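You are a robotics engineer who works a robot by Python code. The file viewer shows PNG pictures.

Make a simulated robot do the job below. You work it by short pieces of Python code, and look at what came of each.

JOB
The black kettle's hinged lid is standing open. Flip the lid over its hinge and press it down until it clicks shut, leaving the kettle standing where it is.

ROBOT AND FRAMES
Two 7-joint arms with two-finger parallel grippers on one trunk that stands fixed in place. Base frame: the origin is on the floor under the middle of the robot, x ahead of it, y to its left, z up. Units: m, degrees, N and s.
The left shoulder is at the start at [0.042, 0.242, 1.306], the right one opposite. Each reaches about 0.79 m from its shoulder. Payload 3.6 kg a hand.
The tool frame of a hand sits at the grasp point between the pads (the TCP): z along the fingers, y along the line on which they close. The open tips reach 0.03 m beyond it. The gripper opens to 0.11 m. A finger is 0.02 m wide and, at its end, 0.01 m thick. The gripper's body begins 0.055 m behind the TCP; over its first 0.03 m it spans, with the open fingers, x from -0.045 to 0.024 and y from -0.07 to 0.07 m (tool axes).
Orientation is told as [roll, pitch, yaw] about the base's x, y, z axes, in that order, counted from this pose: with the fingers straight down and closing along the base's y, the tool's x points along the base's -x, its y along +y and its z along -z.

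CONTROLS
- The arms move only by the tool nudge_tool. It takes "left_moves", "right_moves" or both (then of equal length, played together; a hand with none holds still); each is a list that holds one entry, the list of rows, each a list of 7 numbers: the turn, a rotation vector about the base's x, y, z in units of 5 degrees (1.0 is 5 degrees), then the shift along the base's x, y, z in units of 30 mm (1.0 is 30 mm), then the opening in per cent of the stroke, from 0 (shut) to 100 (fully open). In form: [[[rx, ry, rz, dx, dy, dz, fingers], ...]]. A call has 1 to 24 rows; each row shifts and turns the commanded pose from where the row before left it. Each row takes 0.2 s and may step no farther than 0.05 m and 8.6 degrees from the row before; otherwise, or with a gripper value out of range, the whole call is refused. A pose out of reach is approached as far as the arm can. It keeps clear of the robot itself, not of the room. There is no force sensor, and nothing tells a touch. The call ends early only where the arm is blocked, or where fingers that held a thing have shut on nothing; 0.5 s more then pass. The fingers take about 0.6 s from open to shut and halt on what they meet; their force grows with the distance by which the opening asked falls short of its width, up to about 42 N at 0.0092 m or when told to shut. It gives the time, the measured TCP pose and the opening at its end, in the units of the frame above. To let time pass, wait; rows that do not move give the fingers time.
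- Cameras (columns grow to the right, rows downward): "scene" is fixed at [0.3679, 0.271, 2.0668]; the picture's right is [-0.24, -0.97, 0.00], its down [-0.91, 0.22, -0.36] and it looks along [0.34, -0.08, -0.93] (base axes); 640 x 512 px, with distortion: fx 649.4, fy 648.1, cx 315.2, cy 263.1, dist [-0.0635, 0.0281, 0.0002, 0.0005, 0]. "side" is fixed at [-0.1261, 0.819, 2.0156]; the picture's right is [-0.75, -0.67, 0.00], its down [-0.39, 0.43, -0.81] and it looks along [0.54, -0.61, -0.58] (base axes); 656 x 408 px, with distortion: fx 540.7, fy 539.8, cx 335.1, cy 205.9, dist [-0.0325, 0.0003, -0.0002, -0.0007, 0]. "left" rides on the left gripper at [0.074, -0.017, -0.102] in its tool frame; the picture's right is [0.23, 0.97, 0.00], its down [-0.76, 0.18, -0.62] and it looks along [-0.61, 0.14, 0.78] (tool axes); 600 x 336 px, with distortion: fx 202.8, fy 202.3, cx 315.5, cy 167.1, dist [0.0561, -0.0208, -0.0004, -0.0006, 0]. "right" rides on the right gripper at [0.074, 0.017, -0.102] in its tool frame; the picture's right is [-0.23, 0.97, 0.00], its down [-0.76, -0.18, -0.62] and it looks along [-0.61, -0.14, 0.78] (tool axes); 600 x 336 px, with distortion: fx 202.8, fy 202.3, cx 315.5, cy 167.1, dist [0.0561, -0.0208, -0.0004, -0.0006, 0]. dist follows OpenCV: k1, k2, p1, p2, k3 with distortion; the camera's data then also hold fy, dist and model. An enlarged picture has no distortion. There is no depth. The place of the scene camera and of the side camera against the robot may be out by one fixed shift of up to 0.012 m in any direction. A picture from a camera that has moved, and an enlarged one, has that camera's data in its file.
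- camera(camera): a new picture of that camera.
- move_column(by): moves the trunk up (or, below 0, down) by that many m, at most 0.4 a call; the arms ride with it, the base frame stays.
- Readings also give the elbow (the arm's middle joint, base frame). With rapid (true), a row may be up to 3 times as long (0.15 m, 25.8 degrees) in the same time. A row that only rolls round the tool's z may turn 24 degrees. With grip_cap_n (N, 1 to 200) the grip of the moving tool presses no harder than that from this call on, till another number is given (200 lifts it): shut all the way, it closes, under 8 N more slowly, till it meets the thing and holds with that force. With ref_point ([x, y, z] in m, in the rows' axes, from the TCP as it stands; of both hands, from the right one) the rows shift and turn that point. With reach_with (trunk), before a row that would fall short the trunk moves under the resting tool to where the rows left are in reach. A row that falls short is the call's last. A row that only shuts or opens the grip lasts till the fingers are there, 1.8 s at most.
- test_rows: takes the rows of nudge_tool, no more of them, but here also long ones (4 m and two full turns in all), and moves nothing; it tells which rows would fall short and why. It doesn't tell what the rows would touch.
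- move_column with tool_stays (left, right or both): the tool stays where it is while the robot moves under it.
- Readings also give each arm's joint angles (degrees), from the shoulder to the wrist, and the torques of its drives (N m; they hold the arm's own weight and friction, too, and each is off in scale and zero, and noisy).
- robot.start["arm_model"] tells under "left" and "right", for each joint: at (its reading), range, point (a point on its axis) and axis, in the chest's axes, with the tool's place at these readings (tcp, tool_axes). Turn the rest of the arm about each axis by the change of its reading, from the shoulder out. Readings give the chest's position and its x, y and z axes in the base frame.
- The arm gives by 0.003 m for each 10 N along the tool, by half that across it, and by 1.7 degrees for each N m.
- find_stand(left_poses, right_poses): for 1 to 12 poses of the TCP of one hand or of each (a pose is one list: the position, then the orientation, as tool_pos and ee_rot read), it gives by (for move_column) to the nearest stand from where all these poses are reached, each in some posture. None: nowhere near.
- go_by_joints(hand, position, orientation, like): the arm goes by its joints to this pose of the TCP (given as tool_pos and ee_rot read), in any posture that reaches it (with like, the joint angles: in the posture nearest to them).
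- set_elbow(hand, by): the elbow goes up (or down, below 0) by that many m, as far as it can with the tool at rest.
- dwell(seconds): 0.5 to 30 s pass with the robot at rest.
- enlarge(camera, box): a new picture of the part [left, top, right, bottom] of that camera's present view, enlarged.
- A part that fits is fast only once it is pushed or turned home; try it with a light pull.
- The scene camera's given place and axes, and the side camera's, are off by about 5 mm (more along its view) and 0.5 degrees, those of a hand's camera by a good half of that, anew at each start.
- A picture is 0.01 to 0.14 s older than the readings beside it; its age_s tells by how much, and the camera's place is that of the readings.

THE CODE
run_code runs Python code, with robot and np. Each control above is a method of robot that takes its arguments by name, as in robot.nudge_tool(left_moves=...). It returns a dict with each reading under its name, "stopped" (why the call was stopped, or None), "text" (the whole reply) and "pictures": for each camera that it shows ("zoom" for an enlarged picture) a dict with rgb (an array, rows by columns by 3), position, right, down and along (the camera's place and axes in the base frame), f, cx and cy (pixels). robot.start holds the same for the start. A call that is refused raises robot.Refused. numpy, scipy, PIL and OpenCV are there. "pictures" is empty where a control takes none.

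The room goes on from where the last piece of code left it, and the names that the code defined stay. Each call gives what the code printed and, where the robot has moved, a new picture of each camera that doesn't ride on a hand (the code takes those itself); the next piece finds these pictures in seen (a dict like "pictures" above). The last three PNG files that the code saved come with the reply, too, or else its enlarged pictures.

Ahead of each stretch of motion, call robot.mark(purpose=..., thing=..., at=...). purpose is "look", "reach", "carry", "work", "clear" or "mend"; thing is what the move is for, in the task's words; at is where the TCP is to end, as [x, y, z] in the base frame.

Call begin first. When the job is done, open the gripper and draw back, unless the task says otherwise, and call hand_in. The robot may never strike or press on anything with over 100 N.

Request:
begin()

```text
The code runs in /workdir/runs/start0.
time_s: 0.0
left_tool_pos: [0.3077, 0.273, 1.373]
left_ee_rot: [-0.2, 0.0, 0.2]
left_finger_gap: 0.11
left_joint angles: [151.2, 58.4, -106.6, 115.3, -100.2, 136.5, -172.5]
left_joint torques: [8.7, -4.23, 3.85, -3.2, 0.07, 0.04, -0.05]
left_elbow: [0.147, 0.4934, 1.4594]
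right_tool_pos: [0.2825, -0.0289, 1.3559]
right_ee_rot: [0.1, 0.1, 0.0]
right_finger_gap: 0.1097
right_joint angles: [133.0, 18.8, -83.8, 107.5, -87.7, 117.2, -126.6]
right_joint torques: [9.96, 2.35, 5.81, -3.93, 0.03, -0.07, 0.02]
right_elbow: [0.2727, -0.3166, 1.5007]
trunk travel left (down, up): [-0.42, 0.343]
chest position: [0.0233, 0.0002, 1.3076]
chest axes: [[0.9981, 0.0004, -0.0618], [-0.0004, 1.0, -0.0001], [0.0618, 0.0001, 0.9981]]
at 0 s; pictures: scene, side
```

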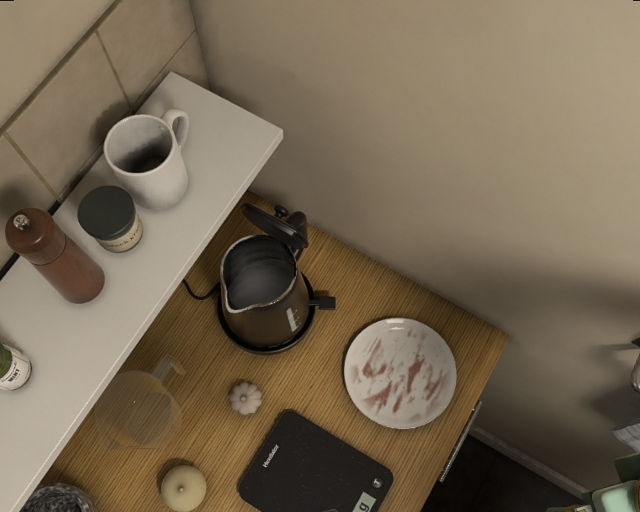

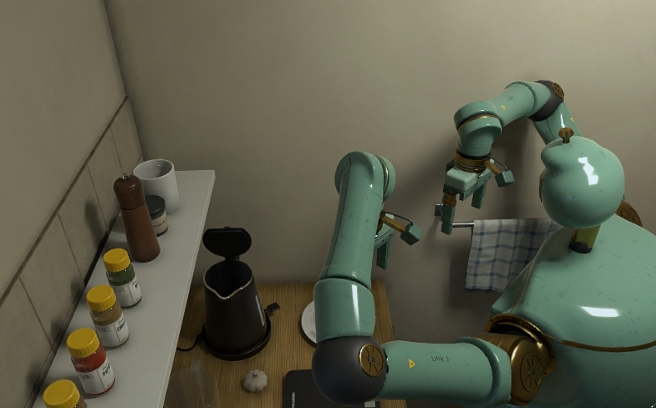

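```python
from PIL import Image
import cv2
print(robot.start.keys())
print(robot.start['arm_model'])
def save(p,n): Image.fromarray(p['rgb']).save(n)
z1=robot.enlarge(camera='scene',box=[190,180,360,370])['pictures']['zoom']
z2=robot.enlarge(camera='side',box=[160,210,320,370])['pictures']['zoom']
for z in (z1,z2): print({k:v for k,v in z.items() if k!='rgb'}, z['rgb'].shape)
save(z1,'z1.png');save(z2,'z2.png')
L0=robot.camera(camera='left')['pictures']['left']
print({k:v for k,v in L0.items() if k!='rgb'})
save(L0,'L0.png')
```

```text
dict_keys(['stopped', 'text', 'time_s', 'left_tool_pos', 'left_ee_rot', 'left_finger_gap', 'left_joint angles', 'left_joint torques', 'left_elbow', 'right_tool_pos', 'right_ee_rot', 'right_finger_gap', 'right_joint angles', 'right_joint torques', 'right_elbow', 'trunk travel left (down, up)', 'chest position', 'chest axes', 'pictures', 'arm_model'])
{'left': {'at': [151.17, 58.43, -106.64, 115.35, -100.2, 136.55, -172.46], 'range': [[-66.0, 170.0], [-23.0, 147.0], [-147.0, 147.0], [2.0, 144.0], [-164.0, 164.0], [-164.0, 164.0], [-172.0, 172.0]], 'point': [[0.0195, 0.1735, 0.0003], [0.0195, 0.2415, 0.0003], [0.0431, 0.3213, 0.0432], [0.117, 0.4927, 0.1603], [0.1754, 0.4335, 0.2095], [0.2683, 0.2733, 0.2732], [0.2717, 0.2732, 0.2183]], 'axis': [[0.0, -1.0, -0.0001], [-0.8762, -0.0001, 0.4819], [-0.2523, -0.8519, -0.4589], [0.722, 0.15, -0.6754], [-0.4742, 0.8182, -0.3252], [0.0815, 0.8593, 0.505], [-0.0617, 0.0014, 0.9981]], 'slides': [False, False, False, False, False, False, False], 'tcp': [0.28, 0.273, 0.0836], 'tool_axes': [[-0.9981, -0.0013, -0.0617], [-0.0012, 1.0, -0.0015], [0.0617, -0.0014, -0.9981]]}, 'right': {'at': [132.97, 18.84, -83.83, 107.52, -87.75, 117.18, -126.55], 'range': [[-66.0, 170.0], [-23.0, 147.0], [-147.0, 147.0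], [2.0, 144.0], [-164.0, 164.0], [-164.0, 164.0], [-172.0, 172.0]], 'point': [[0.0195, -0.1738, 0.0002], [0.0195, -0.2419, 0.0002], [0.0843, -0.2721, 0.0606], [0.2402, -0.3152, 0.2102], [0.2559, -0.2243, 0.2391], [0.2452, -0.0295, 0.2566], [0.2485, -0.0295, 0.2017]], 'axis': [[0.0, -1.0, -0.0001], [0.6819, 0.0001, -0.7314], [0.6922, -0.323, 0.6454], [-0.7034, -0.1019, 0.7035], [-0.0544, 0.9945, 0.0896], [-0.6644, 0.5153, -0.5413], [0.0607, 0.0004, -0.9982]], 'slides': [False, False, False, False, False, False, False], 'tcp': [0.2567, -0.0295, 0.0669], 'tool_axes': [[-0.9982, -0.0009, -0.0607], [-0.0009, 1.0, 0.0003], [0.0607, 0.0004, -0.9982]]}}
{'position': array([0.3679, 0.271 , 2.0668]), 'right': array([-0.2381, -0.9713,  0.    ]), 'down': array([-0.9079,  0.2225, -0.3552]), 'along': array([ 0.3449, -0.0845, -0.9348]), 'f': 1740.2, 'cx': 428.2, 'cy': 223.7, 'age_s': 0.03} (512, 640, 3)
{'position': array([-0.1261,  0.819 ,  2.0156]), 'right': array([-0.7454, -0.6666,  0.    ]), 'down': array([-0.3878,  0.4337, -0.8133]), 'along': array([ 0.5422, -0.6063, -0.5818]), 'f': 1379.8, 'cx': 571.9, 'cy': -10.5, 'age_s': 0.022} (412, 656, 3)
{'position': array([0.235 , 0.2563, 1.4768]), 'right': array([-0.2294,  0.9734, -0.0017]), 'down': array([0.761 , 0.1804, 0.6233]), 'along': array([ 0.6069,  0.1417, -0.7821]), 'f': 202.8, 'cx': 315.5, 'cy': 167.1, 'fy': 202.3, 'dist': array([ 0.0561, -0.0208, -0.0004, -0.0006,  0.    ]), 'model': 'radial', 'age_s': 0.039}
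at 0 s; pictures: z1.png, z2.png, L0.png
```

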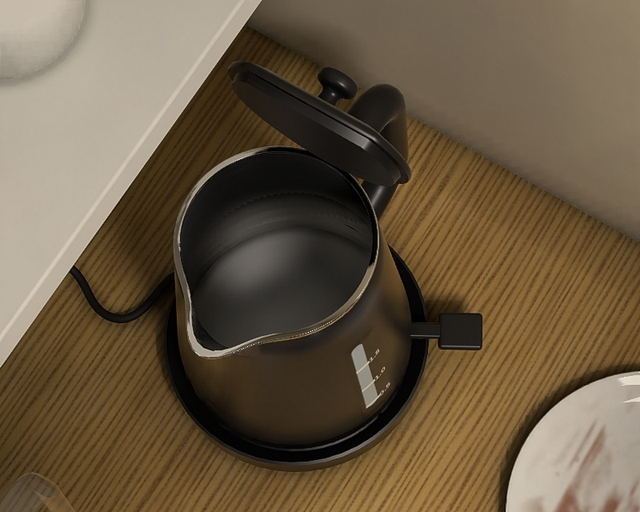

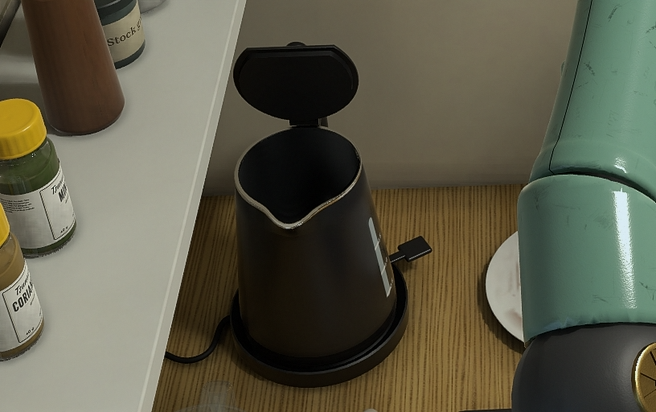

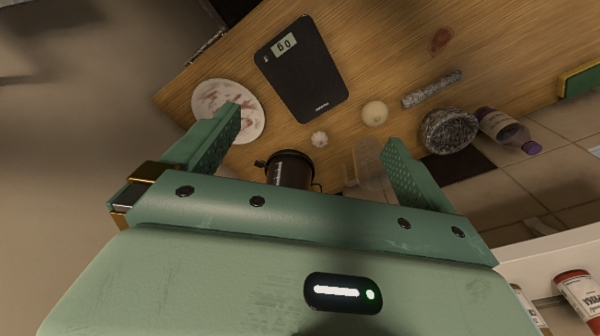

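```python
z3=robot.enlarge(camera='scene',box=[210,190,330,320])['pictures']['zoom']
z4=robot.enlarge(camera='side',box=[180,218,290,310])['pictures']['zoom']
def bright(p,n,g=0.55,s=1.5):
    a=(255*(p['rgb']/255.)**g).astype(np.uint8)
    a=cv2.resize(a,None,fx=s,fy=s,interpolation=cv2.INTER_CUBIC)
    Image.fromarray(a).save(n)
for z in (z3,z4): print({k:v for k,v in z.items() if k!='rgb'}, z['rgb'].shape)
bright(z3,'z3.png',s=2);bright(z4,'z4.png',s=2)
R0=robot.camera(camera='right')['pictures']['right']
bright(R0,'R0.png',g=0.8,s=2)
```

```text
{'position': array([0.3679, 0.271 , 2.0668]), 'right': array([-0.2381, -0.9713,  0.    ]), 'down': array([-0.9079,  0.2225, -0.3552]), 'along': array([ 0.3449, -0.0845, -0.9348]), 'f': 2545.8, 'cx': 497.7, 'cy': 287.7, 'age_s': 0.03} (512, 640, 3)
{'position': array([-0.1261,  0.819 ,  2.0156]), 'right': array([-0.7454, -0.6666,  0.    ]), 'down': array([-0.3878,  0.4337, -0.8133]), 'along': array([ 0.5422, -0.6063, -0.5818]), 'f': 2405.8, 'cx': 774.4, 'cy': -54.1, 'age_s': 0.022} (412, 656, 3)
at 0 s; pictures: z3.png, z4.png, R0.png
```

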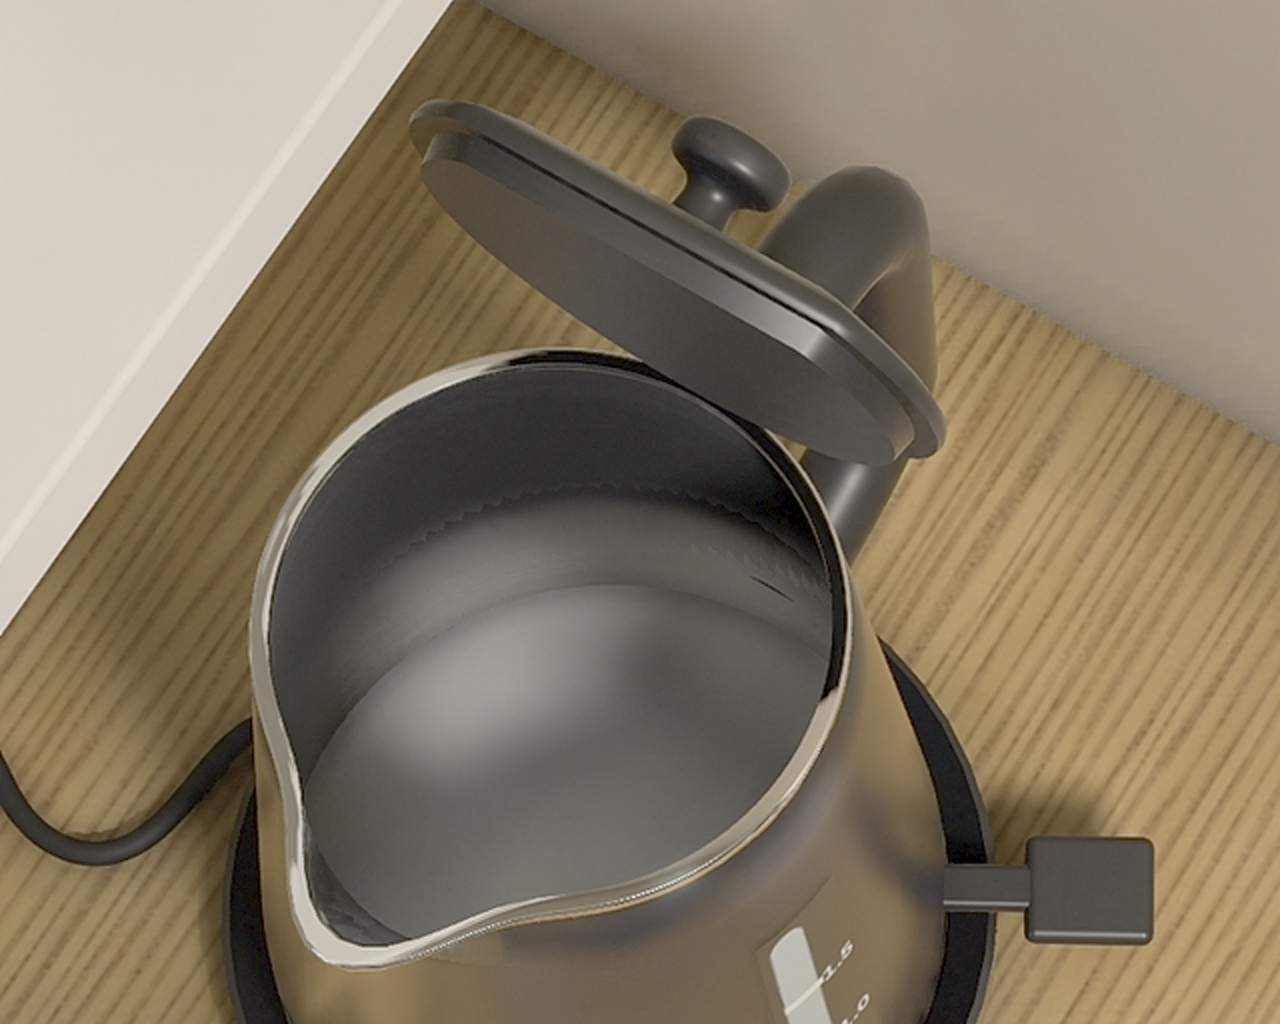

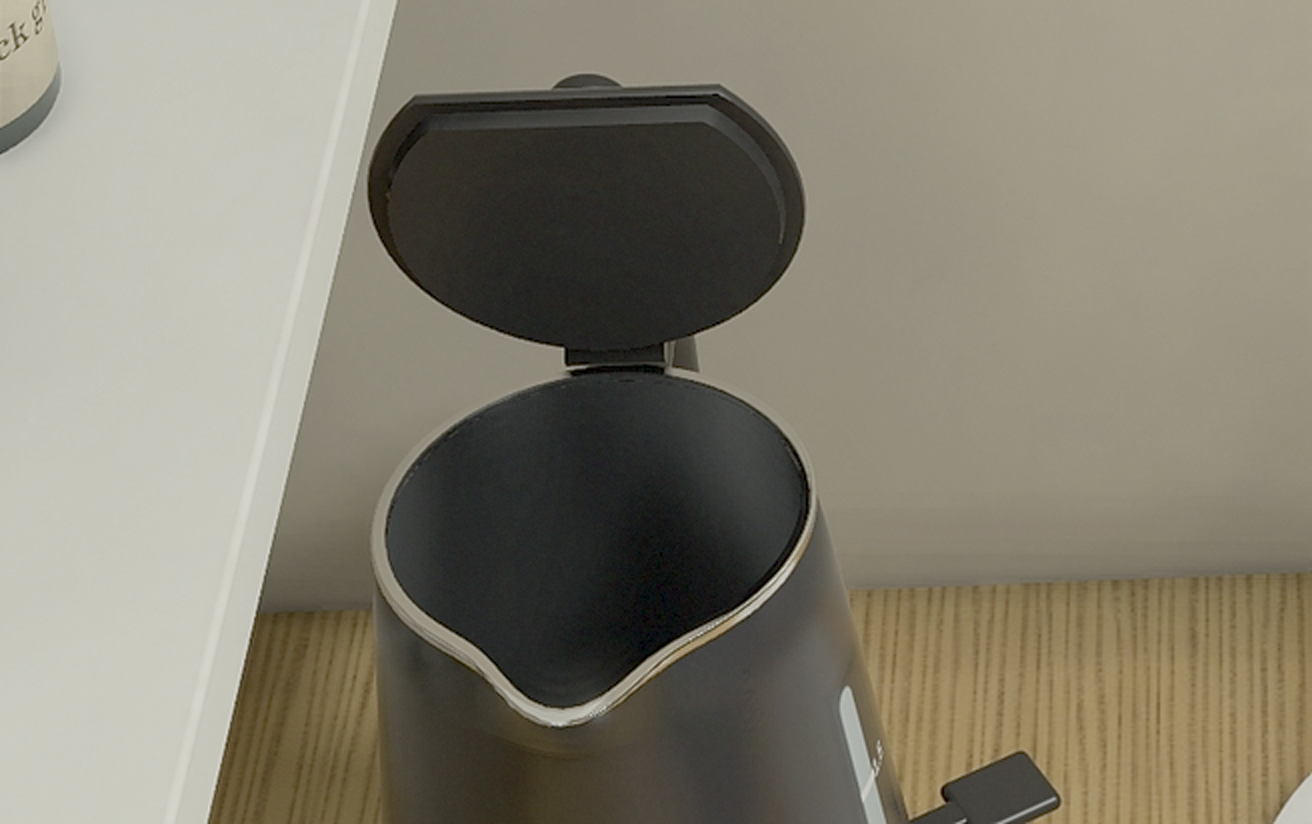

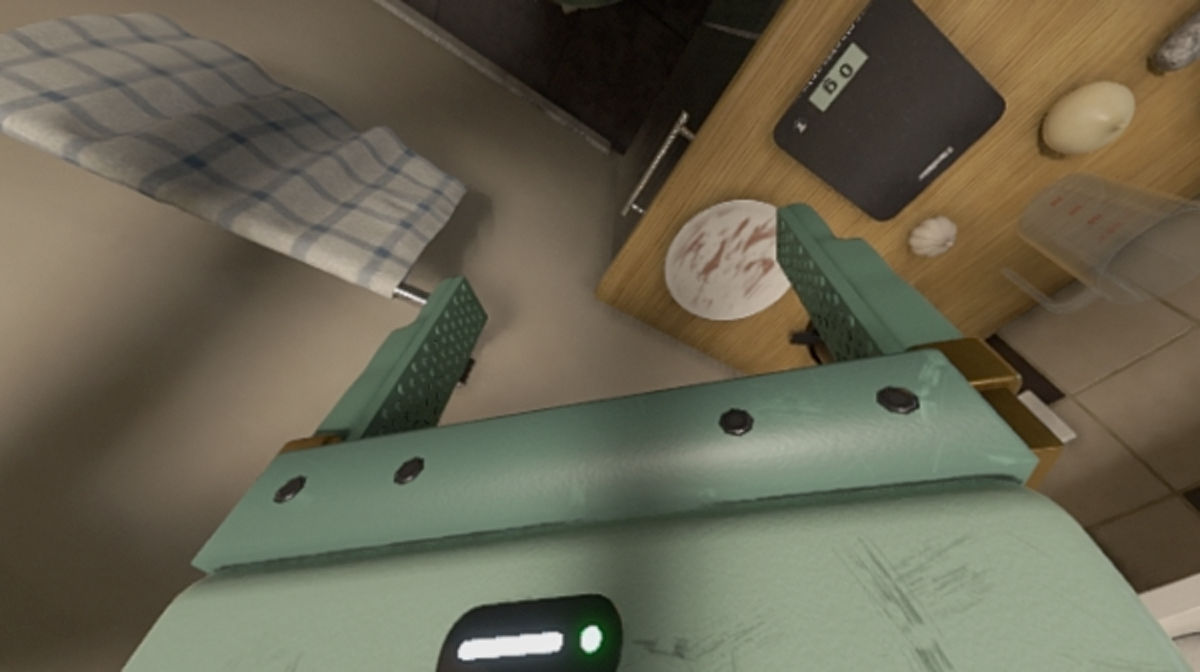

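```python
def ray(p,u,v):
    if 'dist' in p and p.get('dist') is not None:
        K=np.array([[p['f'],0,p['cx']],[0,p.get('fy',p['f']),p['cy']],[0,0,1]])
        x,y=cv2.undistortPoints(np.array([[[u,v]]],float),K,np.array(p['dist']))[0,0]
    else: x,y=(u-p['cx'])/p['f'],(v-p['cy'])/p['f']
    d=p['along']+x*p['right']+y*p['down']
    return np.array(p['position']),d/np.linalg.norm(d)
def tri(*rs):
    A=sum(np.eye(3)-np.outer(d,d) for o,d in rs); b=sum((np.eye(3)-np.outer(d,d))@o for o,d in rs)
    X=np.linalg.solve(A,b)
    return X.round(4),[round(float(np.linalg.norm(np.cross(X-o,d))),4) for o,d in rs]
def atz(r,z): o,d=r; return o+d*(z-o[2])/d[2]
def proj(p,X):
    X=np.atleast_2d(X)-p['position']
    c=np.stack([X@p['right'],X@p['down'],X@p['along']],1)
    K=np.array([[p['f'],0,p['cx']],[0,p.get('fy',p['f']),p['cy']],[0,0,1]])
    return cv2.projectPoints(c,np.zeros(3),np.zeros(3),K,np.array(p.get('dist',np.zeros(5)),float))[0][:,0]
h=lambda p,u,v: ray(p,(u-.5)/2,(v-.5)/2)
S=robot.start['pictures']['scene'];D=robot.start['pictures']['side']
print(S.keys())
for n,a,b in [('spout',(332,960),(562,722)),('lidR',(840,305),(720,86)),('lidL',(480,108),(414,96)),('plugR',(797,350),(700,122)),('plugL',(470,168),(428,131)),('sw1',(1152,840),(1025,752)),('sw2',(1152,937),(1061,797)),('sw3',(1030,840),(943,785))]:
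    print(n,tri(h(z3,*a),h(z4,*b)))
print('shelf corner',tri(ray(S,283,130),ray(D,214.5,170.5)))
print('counter corner',tri(ray(S,510,335),ray(D,384,281)))
print('garlic',tri(ray(S,244,397),ray(D,255,377),ray(L0,319,139),h(R0,935,237)))
print('pepper top',tri(ray(S,21,221),ray(D,125,176)))
```

```text
dict_keys(['position', 'right', 'down', 'along', 'f', 'cx', 'cy', 'fy', 'dist', 'model', 'age_s', 'rgb'])
spout (array([0.6697, 0.3257, 1.1077]), [0.0061, 0.0061])
lidR (array([0.7345, 0.2046, 1.2149]), [0.0071, 0.0071])
lidL (array([0.7907, 0.2617, 1.2152]), [0.005, 0.005])
plugR (array([0.7304, 0.2145, 1.2102]), [0.0062, 0.0062])
plugL (array([0.7809, 0.2657, 1.2108]), [0.0054, 0.0054])
sw1 (array([0.7074, 0.1433, 0.9313]), [0.0083, 0.0083])
sw2 (array([0.6845, 0.1494, 0.9319]), [0.0081, 0.0081])
sw3 (array([0.7134, 0.1715, 0.9345]), [0.0081, 0.0081])
shelf corner (array([0.8219, 0.1981, 1.3385]), [0.0061, 0.0061])
counter corner (array([ 0.57  , -0.1664,  0.8773]), [0.0102, 0.0102])
garlic (array([0.5639, 0.3443, 0.9161]), [0.0133, 0.0075, 0.007, 0.0079])
pepper top (array([0.6734, 0.4763, 1.5178]), [0.0045, 0.0045])
at 0 s; pictures: none, as the robot has not moved
```

```python
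from scipy.spatial.transform import Rotation as Rot
from scipy.optimize import least_squares
np.set_printoptions(precision=4,suppress=True,linewidth=160)
# shelf edge
for uv in [(283,130),(150,315),(20,495)]: print('shelf S',atz(ray(S,*uv),1.3385))
for uv in [(214.5,170.5),(158,405)]: print('shelf D',atz(ray(D,*uv),1.3385))
for uv in [(510,335),(310,226),(420,510)]: print('counter',atz(ray(S,*uv),0.88))
rimS=[(252,640),(275,520),(350,422),(450,366),(560,348),(850,620),(838,720),(790,810),(720,868),(825,505)]
rimD=[(371,540),(395,465),(450,412),(530,377),(720,380),(785,430),(817,500),(795,575),(740,622),(400,610)]
def circ(P):
    r=least_squares(lambda c:np.hypot(P[:,0]-c[0],P[:,1]-c[1])-c[2],[.7,.3,.05]);return r.x,np.abs(r.fun).max()
for z in (1.09,1.1,1.11,1.12):
    print(z,circ(np.array([atz(h(z3,*p),z) for p in rimS])),circ(np.array([atz(h(z4,*p),z) for p in rimD])))
M=robot.start['arm_model']['left']
Cp=np.array(robot.start['chest position']);Ca=np.array(robot.start['chest axes']).T
def fk(q,pts=False):
    R=np.eye(3);t=np.zeros(3);P=[]
    for i in range(7):
        a=np.array(M['axis'][i]);p=np.array(M['point'][i])
        P.append(Cp+Ca@(R@p+t))
        Ri=Rot.from_rotvec(a/np.linalg.norm(a)*np.radians(q[i]-M['at'][i])).as_matrix()
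        t=t+R@(p-Ri@p);R=R@Ri
    X=Cp+Ca@(R@np.array(M['tcp'])+t);T=Ca@R@np.array(M['tool_axes']).T
    return (X,T,np.array(P)) if pts else (X,T)
print(fk(M['at'],True))
```

```text
shelf S [0.8275 0.2017 1.3385]
shelf S [0.6194 0.4083 1.3385]
shelf S [0.4529 0.5768 1.3385]
shelf D [0.8146 0.1963 1.3385]
shelf D [0.367  0.6466 1.3385]
counter [ 0.5771 -0.1586  0.88  ]
counter [0.8855 0.1549 0.88  ]
counter [0.3201 0.097  0.88  ]
1.09 (array([0.7389, 0.2737, 0.0622]), np.float64(0.0010907530017250575)) (array([0.7368, 0.2554, 0.0625]), np.float64(0.0027066941302469547))
1.1 (array([0.7351, 0.2737, 0.0615]), np.float64(0.001079586521272248)) (array([0.7274, 0.2615, 0.0618]), np.float64(0.002677453211773581))
1.11 (array([0.7313, 0.2737, 0.0609]), np.float64(0.0010684199852180817)) (array([0.7181, 0.2676, 0.0612]), np.float64(0.0026482090462189647))
1.12 (array([0.7275, 0.2736, 0.0602]), np.float64(0.001057253418024845)) (array([0.7088, 0.2737, 0.0605]), np.float64(0.0026189663711966432))
(array([0.3078, 0.2733, 1.3737]), array([[-1.    , -0.0017, -0.0001],
       [-0.0017,  1.    , -0.0015],
       [ 0.0001, -0.0015, -1.    ]]), array([[0.0427, 0.1737, 1.3067],
       [0.0427, 0.2417, 1.3067],
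       [0.0689, 0.3215, 1.348 ],
       [0.1498, 0.493 , 1.4603],
       [0.2111, 0.4338, 1.5058],
       [0.3079, 0.2736, 1.5637],
       [0.3079, 0.2735, 1.5087]]))
at 0 s; pictures: none, as the robot has not moved
```

```python
W=np.array([1,1,0])/2**.5;U=np.array([-1,1,0])/2**.5;Z=np.array([0,0,1.])
T0=np.diag([-1.,1,-1])
def Rm(e): return Rot.from_euler('xyz',e,degrees=True)
def tdir(e): return Rm(e).apply([0,0,-1])
def wuz(X): X=np.array(X);return np.array([X@W,X@U,X@Z])
def P(w,u,z): return w*W+u*U+z*Z
def tcp(tip,e): return tip-0.03*tdir(e)
def rows_from(p0,e0,poses):
    rows=[];p=np.array(p0);R=Rm(e0)
    for q,e,g in poses:
        R2=e if isinstance(e,Rot) else Rm(e)
        rows.append([*(np.degrees((R2*R.inv()).as_rotvec())/5),*((q-p)/0.03),g]);p=q;R=R2
    return [[float(x) for x in r] for r in rows]
rng=np.array(M['range'])
def ik(p,e,q0):
    T=(e if isinstance(e,Rot) else Rm(e)).as_matrix()@T0
    q0=np.clip(q0,rng[:,0]+.1,rng[:,1]-.1)
    def f(q):
        X,TT=fk(q);return np.r_[(X-p)*1000,np.degrees(Rot.from_matrix(TT@T.T).as_rotvec())*3,(q-q0)*0.02]
    r=least_squares(f,q0,bounds=(rng[:,0],rng[:,1]));return r.x,np.abs(r.fun[:6]).max()
st=robot.start
for e in ([0,-60,30],[0,-65,35],[0,-55,25],[0,-50,20]):
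    poses=[(tcp(P(.60,-.405,1.22),e),e,0),(tcp(P(.68,-.41,1.19),e),e,0),(tcp(P(.69,-.30,1.115),[0,-45,e[2]]),[0,-45,e[2]],0)]
    print(e,robot.test_rows(left_moves=[rows_from(st['left_tool_pos'],st['left_ee_rot'],poses)])['text'])
    q=np.array(M['at'])
    for p,ee,g in poses:
        q,err=ik(p,ee,q);print('  ',p,q.round(0),round(err,2),fk(q,True)[2][[3,5]].ravel())
```

```text
[0, -60, 30] every row is in reach
   [0.6881 0.1249 1.235 ] [ 108.    6. -113.   63. -156.   92. -112.] 0.01 [0.3482 0.2493 1.3758 0.5457 0.0427 1.33  ]
   [0.7482 0.1779 1.205 ] [ 100.    4. -110.   42. -153.   76. -117.] 0.01 [0.3551 0.2373 1.3302 0.6058 0.0957 1.3   ]
   [0.6817 0.2652 1.1362] [ 100.   27. -110.   70. -147.   79. -117.] 0.01 [0.3324 0.3588 1.331  0.5654 0.198  1.2706]
[0, -65, 35] every row is in reach
   [0.6884 0.1223 1.2327] [ 108.    2. -117.   60. -159.   96. -108.] 0.01 [0.3488 0.2259 1.3718 0.5473 0.0236 1.313 ]
   [0.7485 0.1753 1.2027] [  98.   -1. -114.   36. -157.   79. -112.] 0.01 [0.3543 0.2119 1.3207 0.6074 0.0766 1.283 ]
   [0.6827 0.2636 1.1362] [ 101.   24. -111.   66. -147.   82. -114.] 0.01 [0.3378 0.3438 1.3331 0.5726 0.1866 1.2706]
[0, -55, 25] every row is in reach
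   [0.6884 0.1275 1.2372] [ 108.   10. -109.   65. -151.   88. -117.] 0.01 [0.3467 0.268  1.3779 0.5473 0.0618 1.3462]
   [0.7485 0.1805 1.2072] [ 100.    7. -106.   44. -148.   73. -124.] 0.01 [0.3545 0.2542 1.3355 0.6074 0.1148 1.3162]
   [0.6808 0.2668 1.1362] [ 100.   30. -108.   72. -147.   76. -119.] 0.01 [0.3266 0.3725 1.3284 0.5591 0.2101 1.2706]
[0, -50, 20] every row is in reach
   [0.689  0.13   1.2393] [ 109.   12. -107.   65. -145.   84. -123.] 0.01 [0.3449 0.2814 1.3794 0.5523 0.0803 1.3614]
   [0.7492 0.1831 1.2093] [ 101.    9. -103.   42. -140.   71. -134.] 0.01 [0.3537 0.2629 1.3388 0.6124 0.1333 1.3314]
   [0.6801 0.2685 1.1362] [  99.   32. -106.   75. -147.   72. -123.] 0.01 [0.3207 0.3852 1.325  0.5539 0.2226 1.2706]
at 0 s; pictures: scene, side
```

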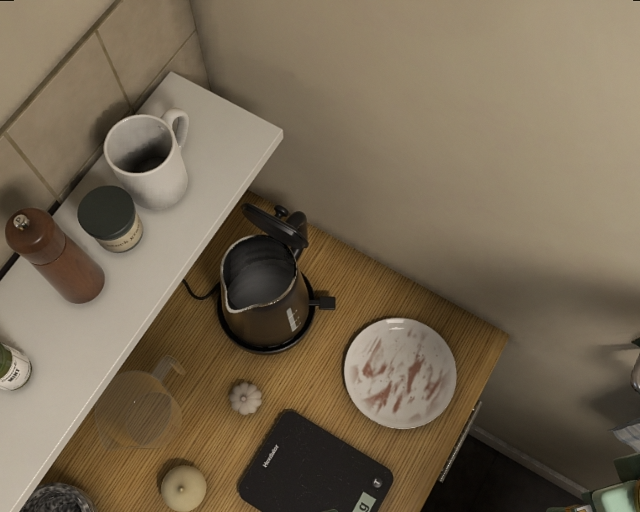

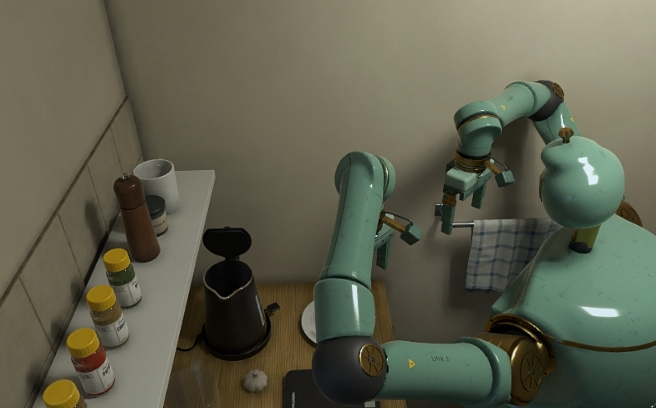

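```python
def ease(n,a=0.25):
    t=(np.arange(n)+.5)/n;v=np.minimum(1,np.minimum(t,1-t)/a);return np.cumsum(v)/v.sum()
def seg(p0,e0,p1,e1,n,g0=0,g1=0):
    R0_,R1_=Rm(e0),Rm(e1);rv=(R1_*R0_.inv()).as_rotvec();p0=np.array(p0)
    return [(p0+(p1-p0)*s,Rot.from_rotvec(rv*s)*R0_,float(np.clip(g0+(g1-g0)*min(1,(i+1)/(0.7*n)),0,100))) for i,s in enumerate(ease(n))]
E1=[0,-60,32]
p1=tcp(P(.60,-.405,1.22),E1)
rows=rows_from(st['left_tool_pos'],st['left_ee_rot'],seg(st['left_tool_pos'],st['left_ee_rot'],p1,E1,14,100,0))
t=robot.test_rows(left_moves=[rows])['text'];print(t)
if 'every row' in t:
    robot.mark(purpose='reach',thing="kettle's lid",at=p1.tolist())
    r=robot.nudge_tool(left_moves=[rows]);print(r['text'],p1)
    L1=robot.camera(camera='left')['pictures']['left'];bright(L1,'L1.png',g=.7,s=2)
```

```text
every row is in reach
time_s: 3.8
left_tool_pos: [0.6878, 0.1246, 1.2343]
left_ee_rot: [0.5, -60.1, 31.4]
left_finger_gap: 0.0
left_joint angles: [110.8, 3.7, -118.4, 61.4, -150.0, 90.6, -108.8]
left_joint torques: [19.57, 2.5, 3.56, -2.79, -0.7, -0.19, -0.08]
left_elbow: [0.3443, 0.2357, 1.3854]
right_tool_pos: [0.2826, -0.0291, 1.3558]
right_ee_rot: [0.1, 0.1, 0.0]
right_finger_gap: 0.1097
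right_joint angles: [132.9, 18.8, -83.8, 107.6, -87.8, 117.1, -126.5]
right_joint torques: [9.92, 2.0, 5.79, -3.91, 0.03, -0.08, 0.02]
right_elbow: [0.2758, -0.3155, 1.4985]
left joints allow a turn about the tool's z of: [70.0, -290.0]
trunk travel left (down, up): [-0.42, 0.343]
chest position: [0.0223, 0.0, 1.3073]
chest axes: [[0.9981, 0.0, -0.0615], [0.0, 1.0, 0.0], [0.0615, 0.0, 0.9981]] [0.6886 0.1241 1.235 ]
at 4 s; pictures: scene, side, L1.png
```

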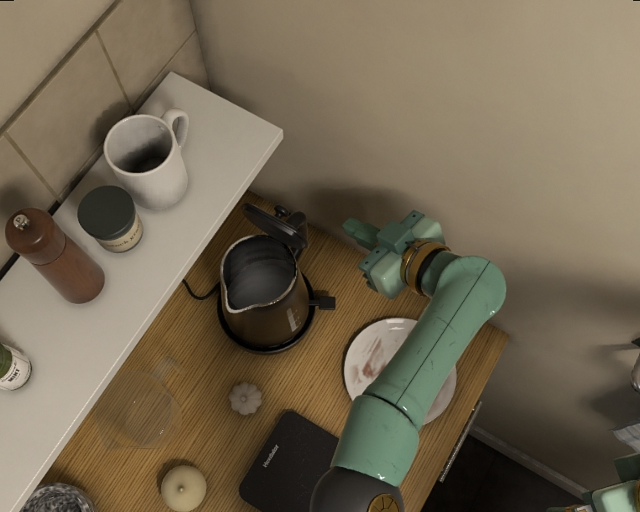

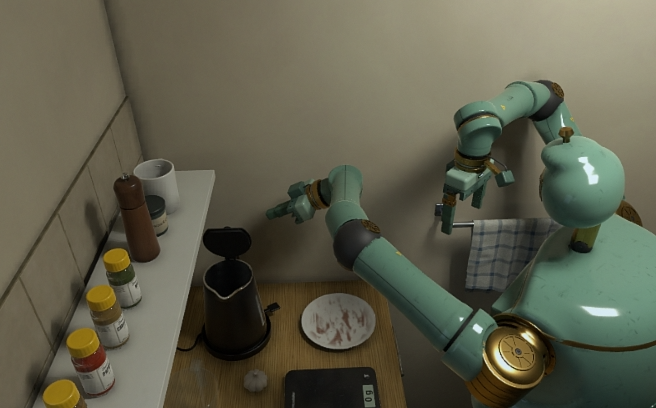

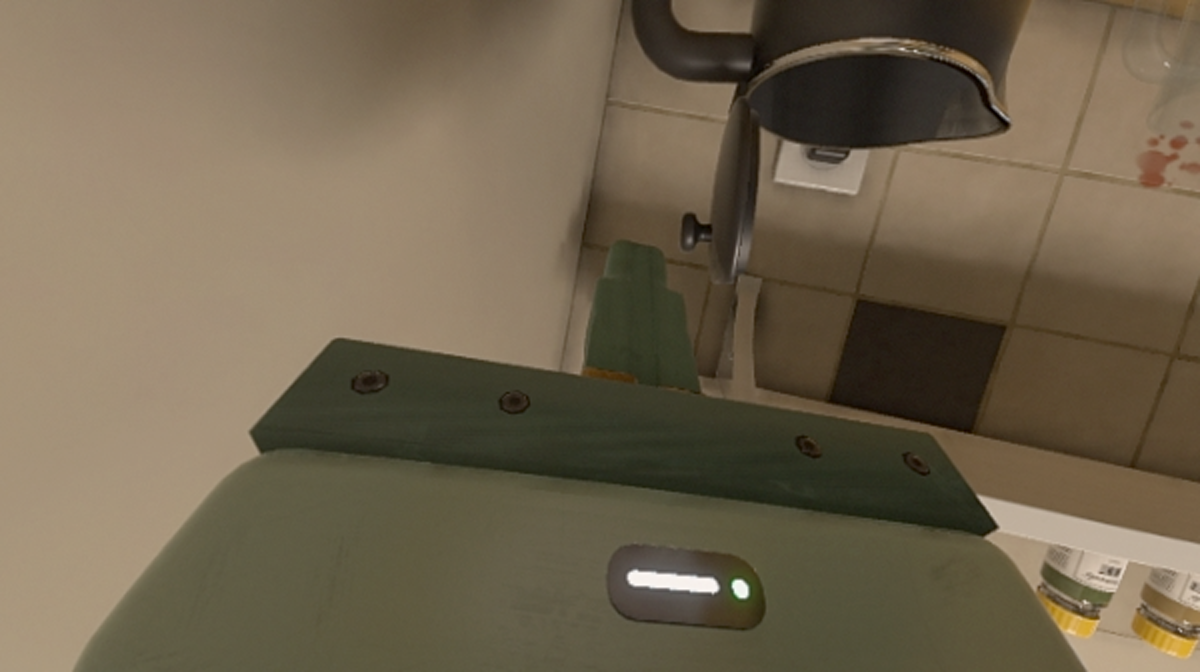

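```python
z5=robot.enlarge(camera='left',box=[290,0,520,160])['pictures']['zoom']
z6=robot.enlarge(camera='scene',box=[320,190,440,300])['pictures']['zoom']
z7=robot.enlarge(camera='side',box=[240,170,340,238])['pictures']['zoom']
bright(z5,'z5.png',s=2);bright(z6,'z6.png',g=.7,s=2);bright(z7,'z7.png',g=.7,s=2)
T=Rm(r['left_ee_rot']).as_matrix()@T0;pt=np.array(r['left_tool_pos'])
for c in ([-.01,-.01,.03],[-.01,.01,.03],[.01,-.01,.03],[.01,.01,.03],[0,0,.03]):
    X=pt+T@np.array(c);print(c,[ (proj(z,X)[0]*2+.5).round() for z in (z5,z6,z7)])
```

```text
[-0.01, -0.01, 0.03] [array([169., 581.]), array([372., 340.]), array([355., 508.])]
[-0.01, 0.01, 0.03] [array([277., 603.]), array([282., 426.]), array([328., 565.])]
[0.01, -0.01, 0.03] [array([191., 479.]), array([413., 427.]), array([409., 581.])]
[0.01, 0.01, 0.03] [array([307., 505.]), array([324., 513.]), array([382., 639.])]
[0, 0, 0.03] [array([236., 544.]), array([348., 427.]), array([369., 573.])]
at 4 s; pictures: z5.png, z6.png, z7.png
```

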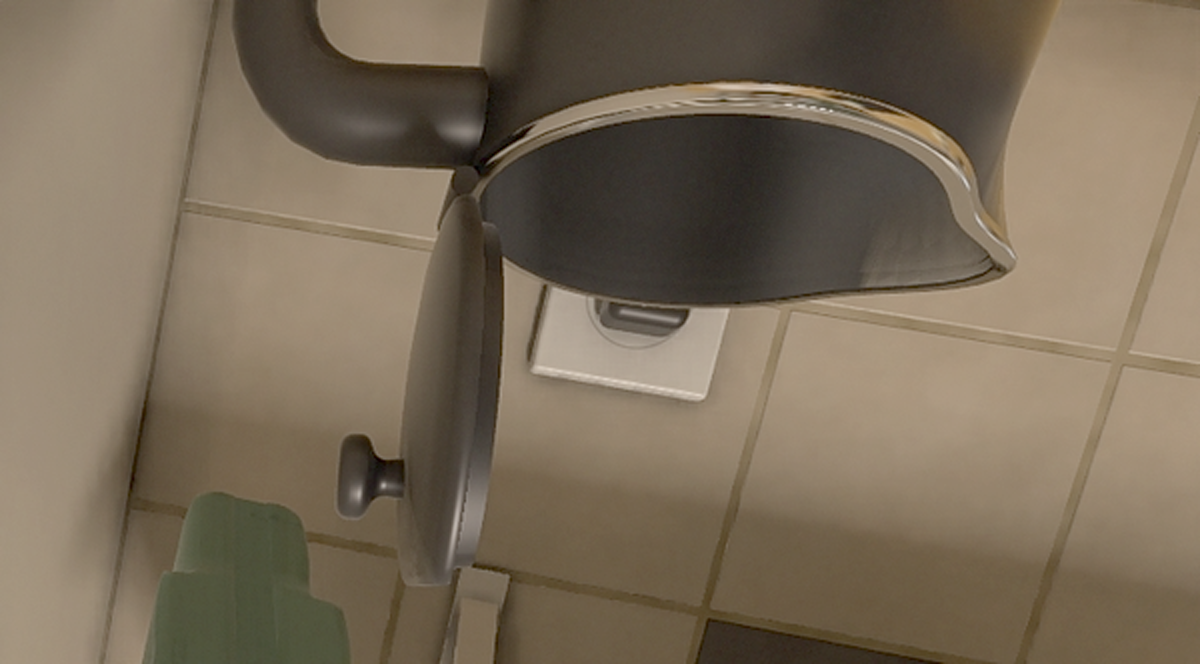

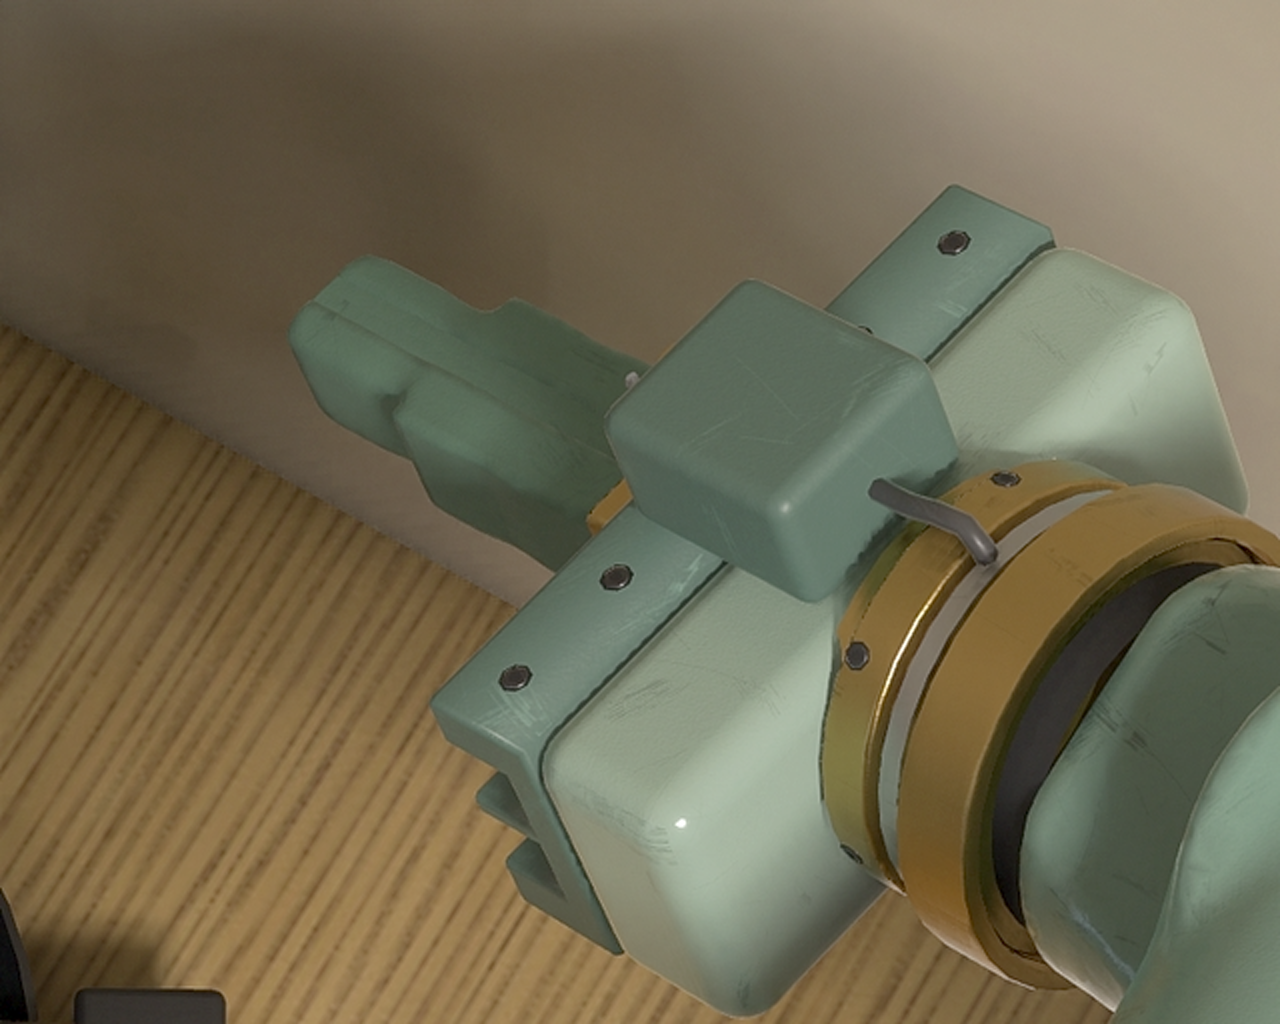

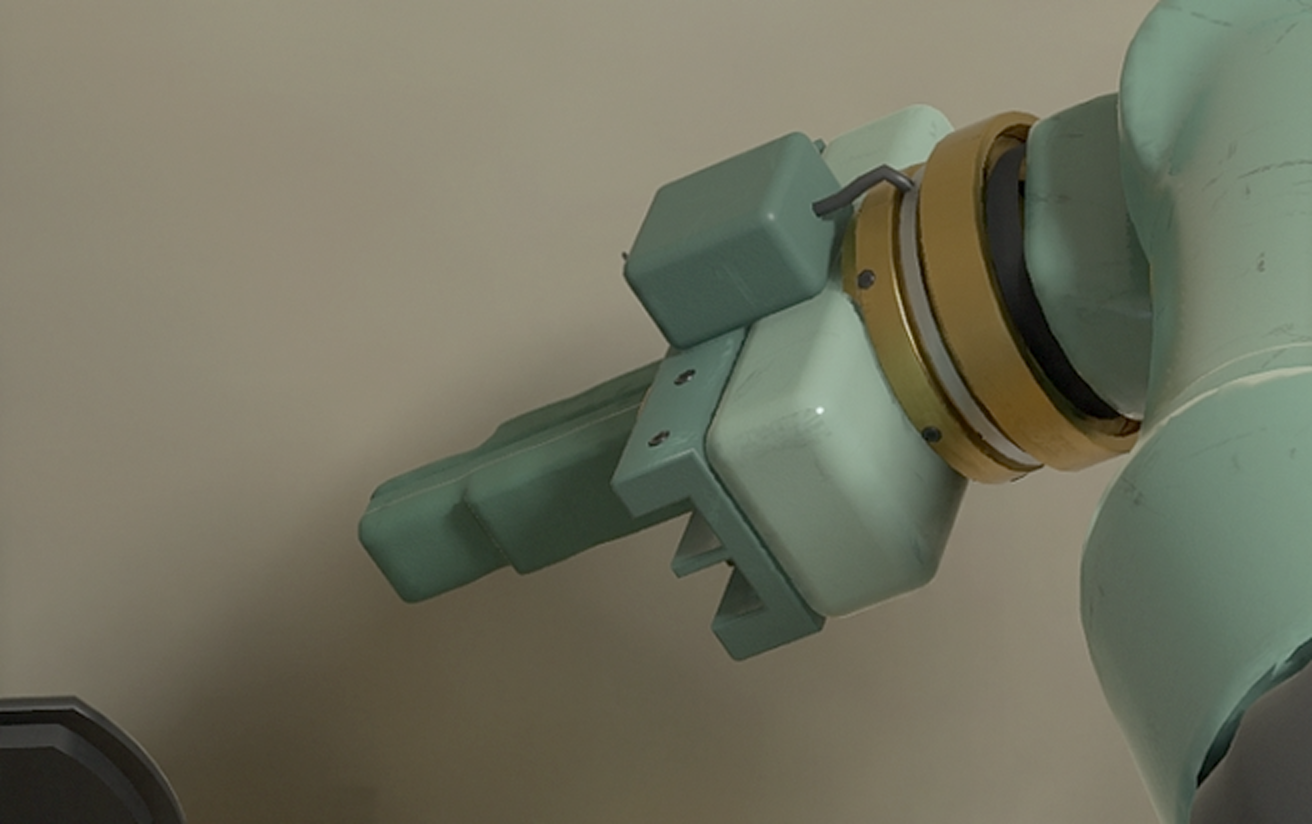

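```python
tipX=pt+T@np.array([0,0,.03])
def shift(z,du,dv):
    d=(tipX-z['position'])@z['along'];return -(du/2*z['right']+dv/2*z['down'])/z['f']*d
dS=shift(z6,-3,-92);dD=shift(z7,24,-37);print(dS,dD,L1['position'])
def cor(z,d): y=dict(z);y['position']=z['position']+d;return y
c3,c4=cor(z3,dS),cor(z4,dD)
for n,a,b,c in [('spout',(332,960),(562,722),(1012,262)),('lidR',(840,305),(720,86),(440,585)),('lidL',(480,108),(414,96),None),('plugR',(797,350),(700,122),(474,566)),('knob top centre',(741,146),None,(343,476)),('knob base',(697,222),None,(405,480)),('hinge near end',None,(665,355),(465,181)),('sw1',(1152,840),(1025,752),None)]:
    rs=[h(z,*p) for z,p in ((c3,a),(c4,b),(z5,c)) if p]
    X,e=tri(*rs);print(n,X,wuz(X),e)
print('shelf',wuz(tri(ray(cor(S,dS),283,130),ray(cor(D,dD),214.5,170.5))[0]))
print('counter corner',wuz(tri(ray(cor(S,dS),510,335),ray(cor(D,dD),384,281))[0]))
rimH=[(520,137),(600,105),(720,92),(820,98),(900,122),(560,285),(640,301),(720,306)]
for z in (1.1,1.105,1.11,1.115):
    print(z,*[circ(np.array([wuz(atz(h(c,*p),z)) for p in ps])*[1,-1,1])[0] for c,ps in ((c3,rimS),(c4,rimD),(z5,rimH))])
```

```text
[-0.0129  0.0027 -0.005 ] [ 0.0007  0.0065 -0.0061] [0.5907 0.044  1.2242]
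spout [0.6606 0.3322 1.1075] [ 0.702  -0.2322  1.1075] [0.0004, 0.0008, 0.0012]
lidR [0.723  0.2125 1.2165] [ 0.6615 -0.361   1.2165] [0.0015, 0.0022, 0.0011]
lidL [0.7818 0.268  1.2121] [ 0.7423 -0.3633  1.2121] [0.0007, 0.0007]
plugR [0.7204 0.2215 1.2103] [ 0.666  -0.3528  1.2103] [0.0001, 0.0015, 0.0014]
knob top centre [0.772  0.2211 1.1915] [ 0.7022 -0.3895  1.1915] [0.0, 0.0]
knob base [0.7593 0.2326 1.1896] [ 0.7014 -0.3724  1.1896] [0.0001, 0.0001]
hinge near end [0.7503 0.2233 1.113 ] [ 0.6884 -0.3726  1.113 ] [0.0028, 0.0028]
sw1 [0.6977 0.1506 0.9318] [ 0.5998 -0.3869  0.9318] [0.0021, 0.0021]
shelf [ 0.72   -0.4313  1.3336]
counter corner [ 0.2857 -0.5069  0.8807]
1.1 [0.7048 0.3139 0.0612] [0.703  0.3187 0.0614] [0.7272 0.3065 0.0649]
1.105 [0.7034 0.3126 0.0609] [0.7019 0.3133 0.0611] [0.716  0.3098 0.0623]
1.11 [0.7021 0.3112 0.0606] [0.7007 0.3078 0.0608] [0.7048 0.313  0.0597]
1.115 [0.7007 0.3099 0.0602] [0.6996 0.3024 0.0604] [0.6936 0.3162 0.057 ]
at 4 s; pictures: none, as the robot has not moved
```

```python
def atw(r,w): o,d=r;return wuz(o+d*(w-o@W)/(d@W))
for n,uv,w in [('hinge',(465,181),.689),('hinge far',(448,222),.716),('knobtop',(340,476),.702),('knob lo',(357,434),.702),('knob hi',(350,519),.702),('lid under a',(481,225),.662),('lid under b',(452,580),.662),('lid under mid',(472,400),.644),('spout',(1012,262),.702)]:
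    print(n,atw(h(z5,*uv),w))
for a,b in [((783,508),(771,216)),((607,415),(625,270))]:
    print('box',T.T@(tri(h(cor(z6,dS),*a),h(cor(z7,dD),*b))[0]-pt))
H=P(.702,-.3745,1.1145);K0=P(.702,-.390,1.1915);TH0=85.
def knob(th,off=0.):
    R=Rot.from_rotvec(-W*np.radians(TH0-th));n=-np.sin(np.radians(th))*U+np.cos(np.radians(th))*Z
    return H+R.apply(K0-H)+off*n
def pose(th,off=0.):
    s=(TH0-th)/TH0;e=[0,-60+15*s,32+6*s];Tt=Rm(e).as_matrix()@T0
    n=-np.sin(np.radians(th))*U+np.cos(np.radians(th))*Z
    m=Tt.T@(-n);rr=.003
    supp=np.abs(m).sum()*(.01-rr)+rr   # rounded 20 mm cube at the tip
    c=knob(th,off+supp)
    return c-Tt@np.array([0,0,.02]),e,0
for th in (85,70,55,40,25,10,0): p,e,_=pose(th);print(th,wuz(knob(th)),wuz(p+.03*tdir(e)),np.round(e,1))
poses=[pose(85,.008)]+[pose(t) for t in np.linspace(85,0,10)]
print(robot.test_rows(left_moves=[rows_from(p1,E1,poses)])['text'])
print(ik(*poses[0][:2],np.array(r['left_joint angles'])))
```

```text
hinge [ 0.689  -0.3743  1.1153]
hinge far [ 0.716  -0.3752  1.1145]
knobtop [ 0.702  -0.3904  1.1917]
knob lo [ 0.702  -0.3881  1.1794]
knob hi [ 0.702  -0.3851  1.2029]
lid under a [ 0.662  -0.37    1.1362]
lid under b [ 0.662  -0.3585  1.2159]
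lid under mid [ 0.644  -0.3653  1.1785]
spout [ 0.702  -0.2333  1.1085]
box [-0.0405  0.0123 -0.092 ]
box [-0.0417  0.0128 -0.0586]
85 [ 0.702  -0.39    1.1915] [ 0.7104 -0.4041  1.1876] [  0. -60.  32.]
70 [ 0.702  -0.3695  1.1929] [ 0.7102 -0.3829  1.1917] [  0.  -57.4  33.1]
55 [ 0.702  -0.3494  1.1889] [ 0.71   -0.3624  1.1912] [  0.  -54.7  34.1]
40 [ 0.702  -0.331   1.1799] [ 0.7098 -0.3419  1.1851] [  0.  -52.1  35.2]
25 [ 0.702  -0.3156  1.1664] [ 0.7095 -0.323   1.1733] [  0.  -49.4  36.2]
10 [ 0.702  -0.3041  1.1494] [ 0.7092 -0.3075  1.1563] [  0.  -46.8  37.3]
0 [ 0.702  -0.2991  1.1367] [ 0.709  -0.3     1.1425] [  0. -45.  38.]
every row is in reach
(array([  94.7556,   -7.1604, -110.4703,   12.0563, -141.753 ,   63.8961, -126.7904]), np.float64(0.7008793246704448))
at 4 s; pictures: scene, side
```

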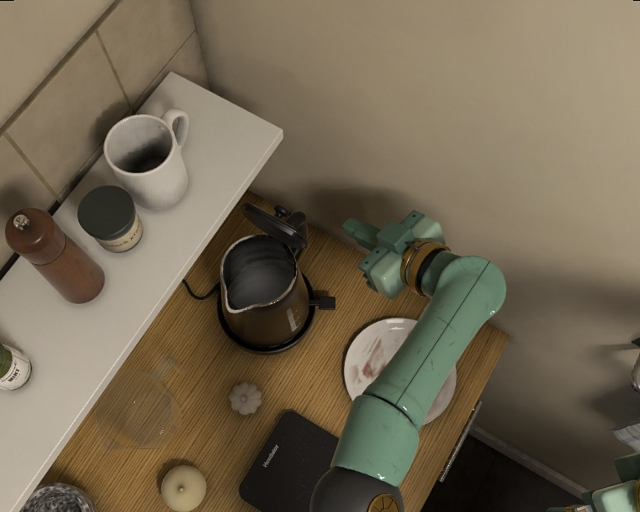

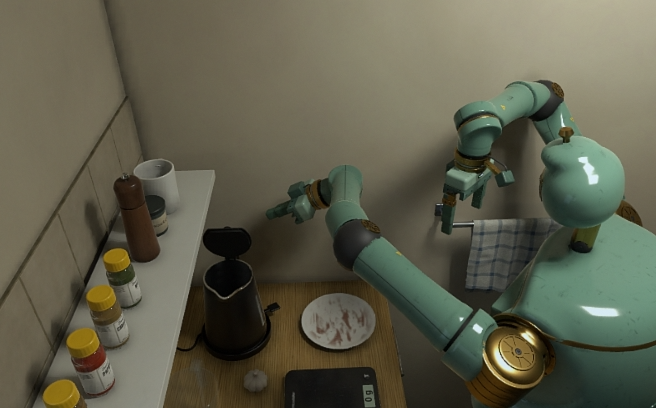

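```python
H=P(.702,-.3745,1.115);K0=P(.702,-.3902,1.1917);TH0=82.
def pose(th,off=0.):
    s=(TH0-th)/TH0;e=[0,-62+17*s,28+9*s];Tt=Rm(e).as_matrix()@T0
    n=-np.sin(np.radians(th))*U+np.cos(np.radians(th))*Z
    m=Tt.T@(-n);rr=.003
    supp=np.abs(m).sum()*(.01-rr)+rr
    c=knob(th,off+supp)-W*.004*(1-s)
    return c-Tt@np.array([0,0,.02]),e,0
p2,E2,_=pose(82,.008)
print(ik(p2,E2,np.array(r['left_joint angles'])))
rows=rows_from(p1,E1,seg(p1,E1,p2,E2,7))
robot.mark(purpose='reach',thing="kettle's lid",at=p2.tolist())
r=robot.nudge_tool(left_moves=[rows]);print(r['text'],p2,E2)
def views(tag):
    a=robot.enlarge(camera='left',box=[220,0,520,170])['pictures']['zoom']
    b=robot.enlarge(camera='scene',box=[190,180,360,370])['pictures']['zoom']
    c=robot.enlarge(camera='side',box=[180,218,290,310])['pictures']['zoom']
    for z,n in ((a,'a'),(b,'b'),(c,'c')): bright(z,tag+n+'.png',g=.6,s=2)
    return a,b,c
V2=views('v2')
```

```text
(array([  98.8385,    2.4229, -114.038 ,   33.5978, -146.9408,   66.21  , -116.9775]), np.float64(0.017224796712733692))
time_s: 5.5
left_tool_pos: [0.7674, 0.1944, 1.2038]
left_ee_rot: [0.0, -61.8, 28.3]
left_finger_gap: 0.0
left_joint angles: [99.5, 2.0, -116.8, 33.5, -144.3, 65.9, -116.1]
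left_joint torques: [21.89, 1.78, 1.37, -2.23, -0.72, -0.32, 0.0]
left_elbow: [0.3556, 0.226, 1.3276]
right_tool_pos: [0.2826, -0.029, 1.3558]
right_ee_rot: [0.1, 0.1, 0.0]
right_finger_gap: 0.1097
right_joint angles: [132.6, 18.9, -83.9, 107.8, -87.8, 116.9, -126.3]
right_joint torques: [9.95, 2.06, 5.82, -3.84, 0.03, -0.08, 0.01]
right_elbow: [0.2738, -0.3151, 1.5026]
left joints allow a turn about the tool's z of: [60.0, -290.0]
trunk travel left (down, up): [-0.42, 0.343]
chest position: [0.0211, 0.0, 1.3089]
chest axes: [[0.9982, 0.0, -0.0607], [0.0, 1.0, -0.0001], [0.0607, 0.0001, 0.9982]] [0.7684 0.1948 1.204 ] [0, -62.0, 28.0]
at 6 s; pictures: scene, side, v2a.png, v2b.png, v2c.png
```

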